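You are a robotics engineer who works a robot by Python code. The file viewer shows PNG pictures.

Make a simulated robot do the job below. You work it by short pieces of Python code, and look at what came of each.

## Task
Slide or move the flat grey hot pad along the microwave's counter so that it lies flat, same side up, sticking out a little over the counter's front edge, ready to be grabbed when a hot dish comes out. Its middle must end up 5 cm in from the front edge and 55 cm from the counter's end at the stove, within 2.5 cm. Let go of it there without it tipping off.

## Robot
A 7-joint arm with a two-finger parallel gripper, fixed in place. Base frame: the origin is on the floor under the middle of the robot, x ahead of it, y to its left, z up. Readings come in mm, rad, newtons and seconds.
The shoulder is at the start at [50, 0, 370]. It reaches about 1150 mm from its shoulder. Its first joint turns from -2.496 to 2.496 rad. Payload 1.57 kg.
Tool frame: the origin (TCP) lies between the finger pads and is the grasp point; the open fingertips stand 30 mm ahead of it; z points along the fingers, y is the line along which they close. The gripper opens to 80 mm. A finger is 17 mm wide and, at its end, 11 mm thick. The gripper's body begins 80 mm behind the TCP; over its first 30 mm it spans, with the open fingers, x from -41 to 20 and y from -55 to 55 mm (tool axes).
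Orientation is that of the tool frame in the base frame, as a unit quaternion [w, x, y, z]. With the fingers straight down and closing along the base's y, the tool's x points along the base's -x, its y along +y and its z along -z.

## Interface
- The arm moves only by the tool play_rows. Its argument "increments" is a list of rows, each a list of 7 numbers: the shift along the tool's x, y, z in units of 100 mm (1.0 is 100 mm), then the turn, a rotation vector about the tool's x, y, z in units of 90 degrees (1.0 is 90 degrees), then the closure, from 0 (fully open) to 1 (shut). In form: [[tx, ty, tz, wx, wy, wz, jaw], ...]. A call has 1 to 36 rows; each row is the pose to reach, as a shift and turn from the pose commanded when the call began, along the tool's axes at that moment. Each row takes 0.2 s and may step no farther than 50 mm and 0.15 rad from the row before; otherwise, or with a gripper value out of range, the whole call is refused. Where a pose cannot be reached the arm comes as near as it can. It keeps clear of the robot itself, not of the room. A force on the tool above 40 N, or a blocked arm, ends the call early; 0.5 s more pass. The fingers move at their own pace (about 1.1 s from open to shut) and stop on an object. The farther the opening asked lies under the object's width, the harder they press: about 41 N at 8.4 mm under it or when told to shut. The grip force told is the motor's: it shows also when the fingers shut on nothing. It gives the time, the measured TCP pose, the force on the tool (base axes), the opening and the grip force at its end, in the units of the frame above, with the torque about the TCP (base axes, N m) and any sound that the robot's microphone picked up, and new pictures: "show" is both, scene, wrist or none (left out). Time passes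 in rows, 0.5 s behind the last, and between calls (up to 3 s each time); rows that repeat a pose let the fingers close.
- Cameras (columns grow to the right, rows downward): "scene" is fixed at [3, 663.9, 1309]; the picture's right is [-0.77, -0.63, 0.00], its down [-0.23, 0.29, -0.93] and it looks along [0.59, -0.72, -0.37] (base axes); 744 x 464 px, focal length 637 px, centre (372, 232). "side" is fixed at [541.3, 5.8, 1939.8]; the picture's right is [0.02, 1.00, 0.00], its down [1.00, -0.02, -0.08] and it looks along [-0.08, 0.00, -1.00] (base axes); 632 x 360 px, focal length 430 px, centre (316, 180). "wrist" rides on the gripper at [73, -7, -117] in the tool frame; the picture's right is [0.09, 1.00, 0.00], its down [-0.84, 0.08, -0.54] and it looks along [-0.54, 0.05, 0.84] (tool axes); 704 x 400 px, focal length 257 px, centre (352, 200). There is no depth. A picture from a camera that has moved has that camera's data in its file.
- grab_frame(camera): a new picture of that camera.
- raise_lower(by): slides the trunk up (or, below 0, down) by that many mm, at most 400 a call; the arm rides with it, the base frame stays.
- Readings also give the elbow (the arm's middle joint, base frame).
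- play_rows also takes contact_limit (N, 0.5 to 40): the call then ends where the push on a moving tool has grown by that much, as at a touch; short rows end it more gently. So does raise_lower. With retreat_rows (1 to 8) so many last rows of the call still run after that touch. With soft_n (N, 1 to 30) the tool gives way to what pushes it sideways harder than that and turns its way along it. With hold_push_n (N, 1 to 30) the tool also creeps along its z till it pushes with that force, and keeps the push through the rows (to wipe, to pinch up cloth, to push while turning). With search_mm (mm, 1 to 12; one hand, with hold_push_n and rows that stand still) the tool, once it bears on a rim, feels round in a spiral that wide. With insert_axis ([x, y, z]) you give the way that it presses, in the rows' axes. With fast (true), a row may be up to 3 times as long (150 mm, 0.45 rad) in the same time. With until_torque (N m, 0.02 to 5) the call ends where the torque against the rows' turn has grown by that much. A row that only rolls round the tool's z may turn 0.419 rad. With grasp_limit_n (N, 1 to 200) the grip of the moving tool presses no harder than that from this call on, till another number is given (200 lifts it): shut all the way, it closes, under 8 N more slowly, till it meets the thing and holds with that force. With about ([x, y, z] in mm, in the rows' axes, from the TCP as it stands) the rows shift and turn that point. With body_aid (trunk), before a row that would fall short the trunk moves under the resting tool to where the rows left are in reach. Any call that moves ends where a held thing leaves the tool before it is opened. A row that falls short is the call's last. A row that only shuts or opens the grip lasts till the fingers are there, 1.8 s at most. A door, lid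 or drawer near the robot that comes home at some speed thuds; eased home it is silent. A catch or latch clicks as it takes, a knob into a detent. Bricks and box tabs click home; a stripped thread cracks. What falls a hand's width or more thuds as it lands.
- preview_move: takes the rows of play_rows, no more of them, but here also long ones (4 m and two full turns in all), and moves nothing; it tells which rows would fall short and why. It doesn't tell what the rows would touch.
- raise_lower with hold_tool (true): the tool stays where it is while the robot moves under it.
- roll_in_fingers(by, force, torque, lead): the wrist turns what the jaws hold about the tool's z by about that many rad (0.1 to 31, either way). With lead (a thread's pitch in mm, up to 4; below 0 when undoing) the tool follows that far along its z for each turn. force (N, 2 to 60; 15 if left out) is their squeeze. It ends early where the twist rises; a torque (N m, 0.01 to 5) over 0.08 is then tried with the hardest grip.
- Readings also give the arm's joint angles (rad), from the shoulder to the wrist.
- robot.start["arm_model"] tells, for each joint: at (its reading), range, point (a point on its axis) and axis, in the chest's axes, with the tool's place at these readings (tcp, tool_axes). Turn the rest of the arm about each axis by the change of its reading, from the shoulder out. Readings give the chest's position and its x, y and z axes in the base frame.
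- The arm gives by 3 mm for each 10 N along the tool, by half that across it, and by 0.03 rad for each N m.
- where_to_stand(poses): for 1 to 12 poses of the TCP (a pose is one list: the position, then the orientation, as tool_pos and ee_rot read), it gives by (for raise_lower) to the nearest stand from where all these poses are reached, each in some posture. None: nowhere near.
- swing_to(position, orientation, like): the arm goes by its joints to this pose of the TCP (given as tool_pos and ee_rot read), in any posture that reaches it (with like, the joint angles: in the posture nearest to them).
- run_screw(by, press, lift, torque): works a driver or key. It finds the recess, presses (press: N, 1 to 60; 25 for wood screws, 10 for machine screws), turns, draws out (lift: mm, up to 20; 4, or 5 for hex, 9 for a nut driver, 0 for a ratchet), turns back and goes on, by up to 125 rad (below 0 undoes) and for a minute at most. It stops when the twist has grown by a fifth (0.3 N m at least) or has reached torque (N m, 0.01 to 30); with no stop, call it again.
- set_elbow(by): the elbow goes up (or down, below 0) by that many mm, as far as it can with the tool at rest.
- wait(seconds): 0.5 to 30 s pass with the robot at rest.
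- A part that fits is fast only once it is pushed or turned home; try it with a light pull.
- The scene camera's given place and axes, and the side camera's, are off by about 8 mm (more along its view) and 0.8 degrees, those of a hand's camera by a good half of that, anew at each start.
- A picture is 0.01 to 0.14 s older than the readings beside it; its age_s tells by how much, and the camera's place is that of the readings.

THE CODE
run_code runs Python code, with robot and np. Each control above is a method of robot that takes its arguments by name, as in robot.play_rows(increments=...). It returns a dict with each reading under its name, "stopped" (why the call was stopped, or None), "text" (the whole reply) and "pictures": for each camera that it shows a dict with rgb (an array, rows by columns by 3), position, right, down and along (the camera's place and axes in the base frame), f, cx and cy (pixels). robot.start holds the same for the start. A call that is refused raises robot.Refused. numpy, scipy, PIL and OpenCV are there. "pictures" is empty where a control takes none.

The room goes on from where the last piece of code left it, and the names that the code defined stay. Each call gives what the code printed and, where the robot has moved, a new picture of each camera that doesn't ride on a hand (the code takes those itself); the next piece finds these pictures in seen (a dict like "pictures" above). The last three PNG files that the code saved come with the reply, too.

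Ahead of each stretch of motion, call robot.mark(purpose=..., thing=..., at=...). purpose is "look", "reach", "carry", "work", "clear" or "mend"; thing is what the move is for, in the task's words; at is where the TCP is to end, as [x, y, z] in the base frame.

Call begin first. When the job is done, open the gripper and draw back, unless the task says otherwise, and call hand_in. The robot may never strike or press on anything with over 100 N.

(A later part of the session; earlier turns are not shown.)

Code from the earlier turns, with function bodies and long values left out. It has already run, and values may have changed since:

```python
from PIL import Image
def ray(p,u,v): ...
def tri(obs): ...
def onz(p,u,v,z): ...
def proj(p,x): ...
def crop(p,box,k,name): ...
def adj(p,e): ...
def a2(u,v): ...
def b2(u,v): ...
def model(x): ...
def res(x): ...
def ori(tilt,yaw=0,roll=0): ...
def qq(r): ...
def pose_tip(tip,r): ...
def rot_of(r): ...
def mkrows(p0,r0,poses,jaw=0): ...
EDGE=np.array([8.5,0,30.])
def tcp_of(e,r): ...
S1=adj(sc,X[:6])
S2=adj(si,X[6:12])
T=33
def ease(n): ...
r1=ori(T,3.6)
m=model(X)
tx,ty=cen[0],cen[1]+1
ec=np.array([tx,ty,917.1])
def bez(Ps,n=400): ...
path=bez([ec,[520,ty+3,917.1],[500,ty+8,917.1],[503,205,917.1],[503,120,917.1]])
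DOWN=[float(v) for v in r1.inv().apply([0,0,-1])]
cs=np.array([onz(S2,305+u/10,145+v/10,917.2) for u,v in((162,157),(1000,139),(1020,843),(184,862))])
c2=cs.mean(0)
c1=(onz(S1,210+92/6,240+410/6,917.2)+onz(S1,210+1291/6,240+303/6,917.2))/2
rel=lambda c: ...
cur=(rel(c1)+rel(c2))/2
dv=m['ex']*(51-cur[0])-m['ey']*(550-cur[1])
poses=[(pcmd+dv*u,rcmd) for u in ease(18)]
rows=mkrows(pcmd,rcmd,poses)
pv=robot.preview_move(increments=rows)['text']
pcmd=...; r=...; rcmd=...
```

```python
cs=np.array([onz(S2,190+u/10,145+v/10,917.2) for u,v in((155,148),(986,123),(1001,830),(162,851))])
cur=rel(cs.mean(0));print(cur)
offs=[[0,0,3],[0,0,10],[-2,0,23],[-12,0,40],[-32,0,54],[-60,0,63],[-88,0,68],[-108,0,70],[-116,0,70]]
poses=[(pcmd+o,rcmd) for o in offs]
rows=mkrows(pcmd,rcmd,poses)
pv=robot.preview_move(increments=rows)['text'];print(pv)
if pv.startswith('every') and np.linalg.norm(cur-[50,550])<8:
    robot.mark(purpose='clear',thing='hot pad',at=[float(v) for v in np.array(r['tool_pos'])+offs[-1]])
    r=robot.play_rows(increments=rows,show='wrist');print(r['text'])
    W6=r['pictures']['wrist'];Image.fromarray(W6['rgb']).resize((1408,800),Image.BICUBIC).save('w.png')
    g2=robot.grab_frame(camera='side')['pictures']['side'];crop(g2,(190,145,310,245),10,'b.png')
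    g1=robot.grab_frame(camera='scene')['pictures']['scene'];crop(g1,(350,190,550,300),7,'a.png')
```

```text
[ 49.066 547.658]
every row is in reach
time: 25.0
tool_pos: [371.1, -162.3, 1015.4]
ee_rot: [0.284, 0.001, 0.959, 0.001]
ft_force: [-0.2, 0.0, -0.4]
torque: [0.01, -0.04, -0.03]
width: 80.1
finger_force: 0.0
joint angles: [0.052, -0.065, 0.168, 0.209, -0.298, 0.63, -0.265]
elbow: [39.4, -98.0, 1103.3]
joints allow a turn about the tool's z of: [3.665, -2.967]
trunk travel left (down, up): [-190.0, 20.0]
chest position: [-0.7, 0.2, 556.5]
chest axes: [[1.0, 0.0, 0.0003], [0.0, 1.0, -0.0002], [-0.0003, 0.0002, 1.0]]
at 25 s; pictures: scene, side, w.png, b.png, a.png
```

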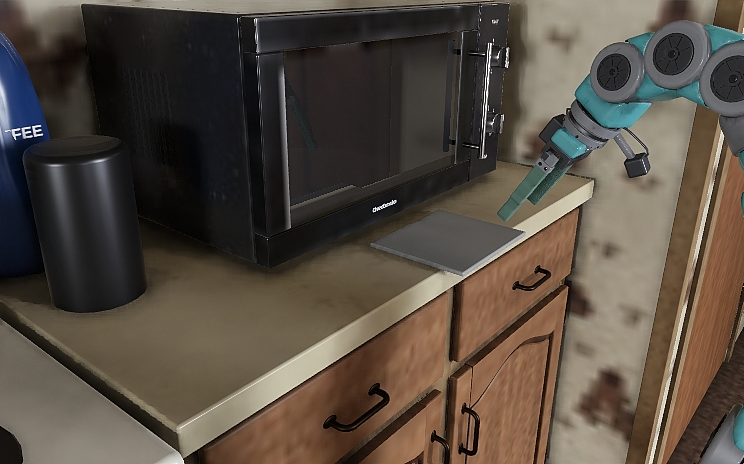

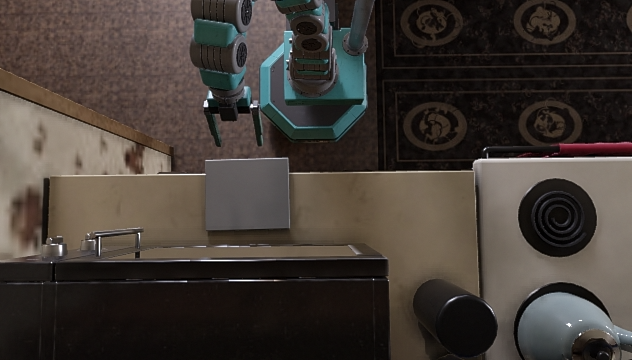

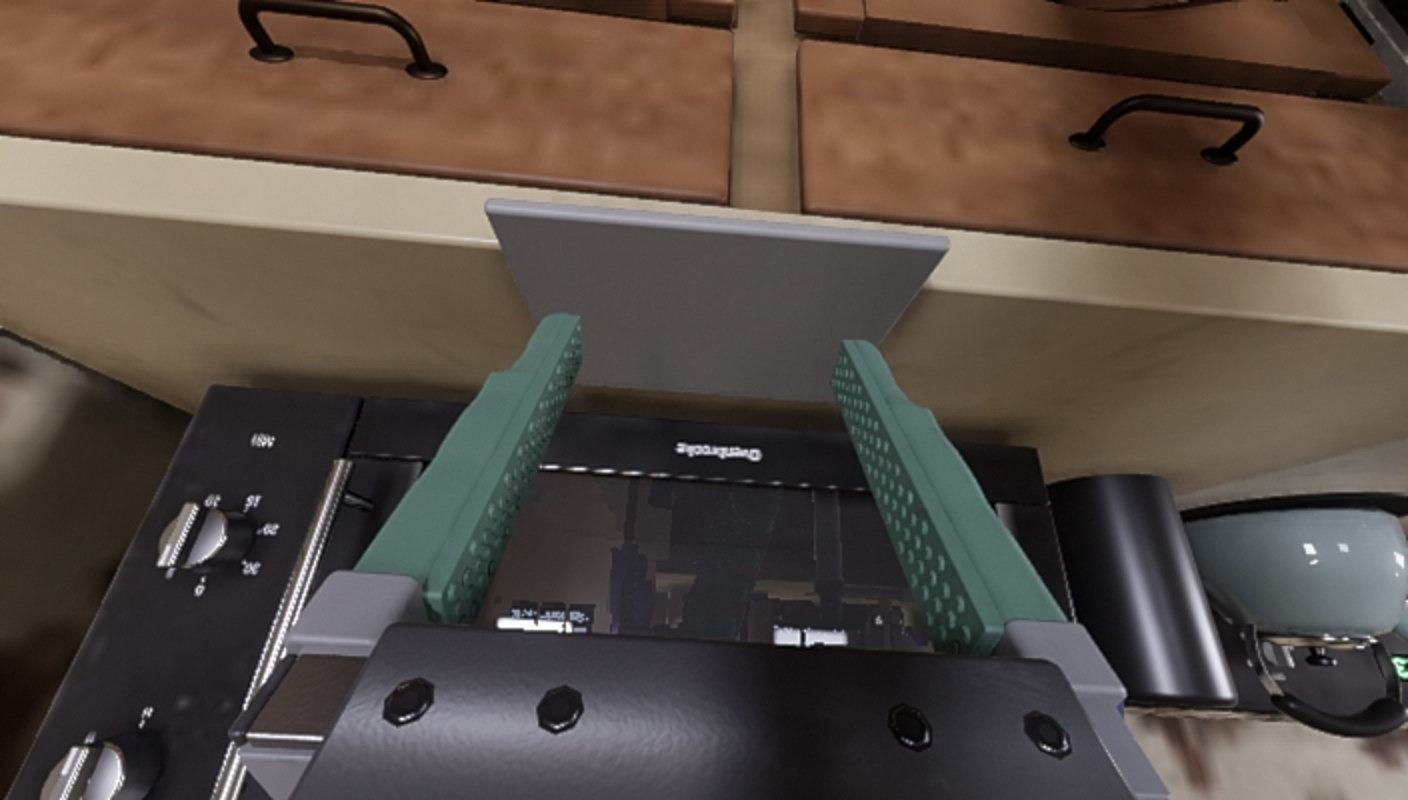

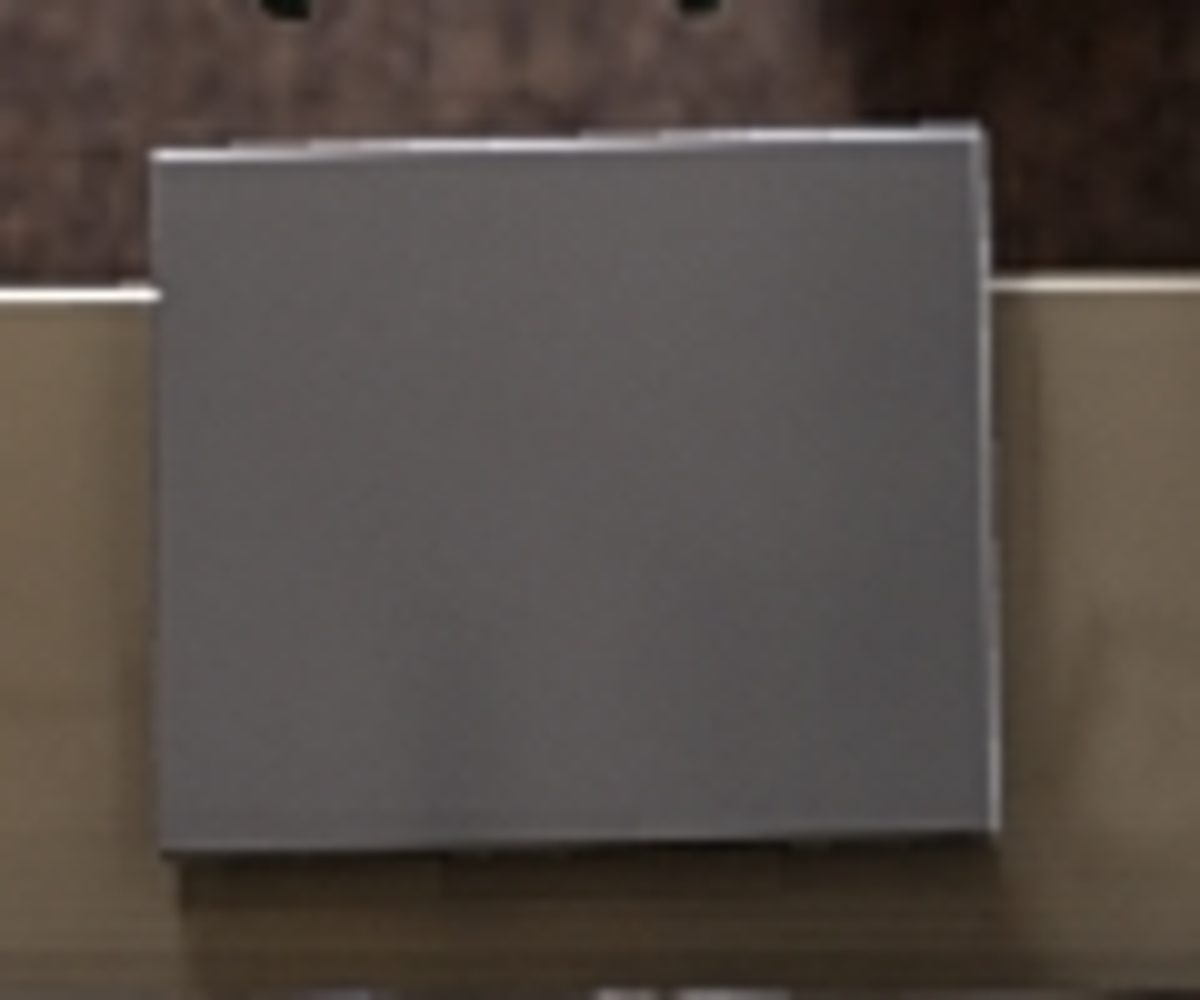

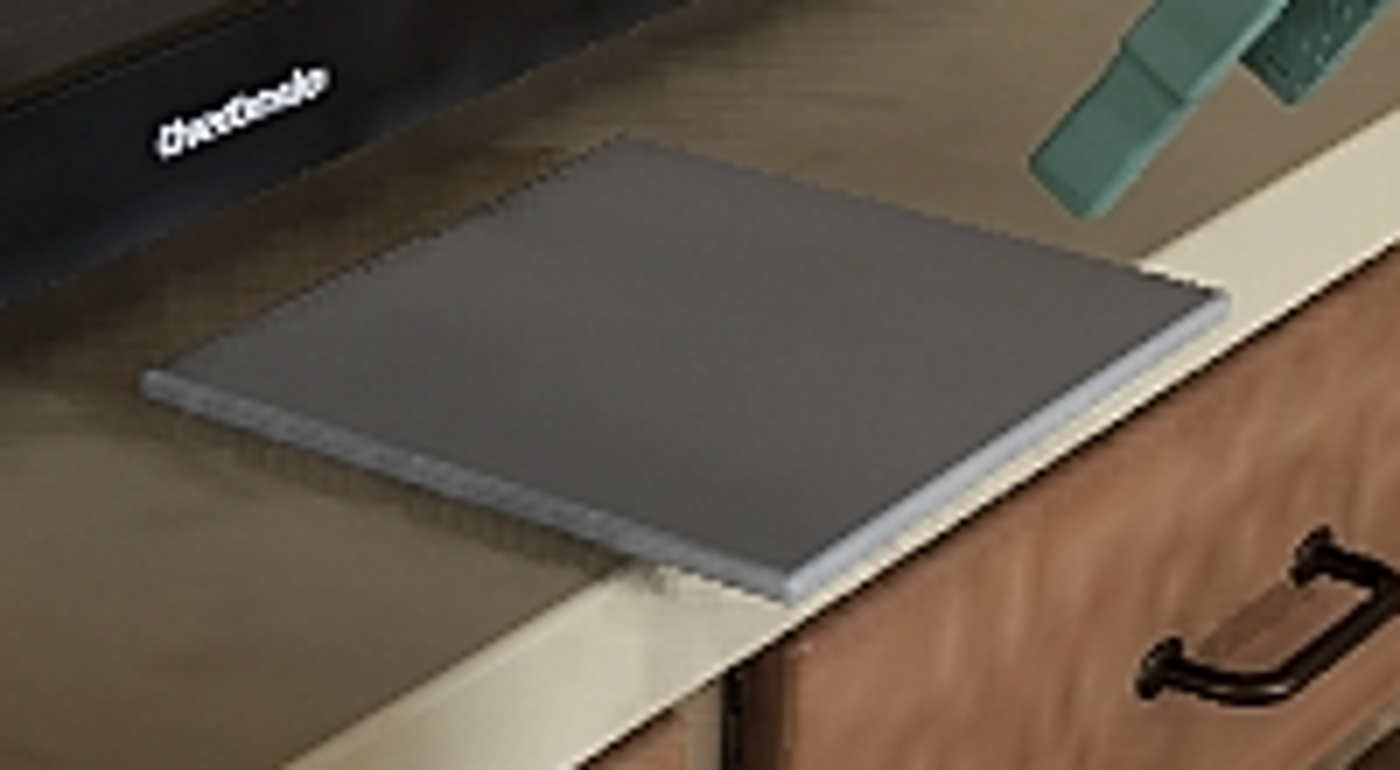

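Request:
hand_in()

```text
Handed in.
```

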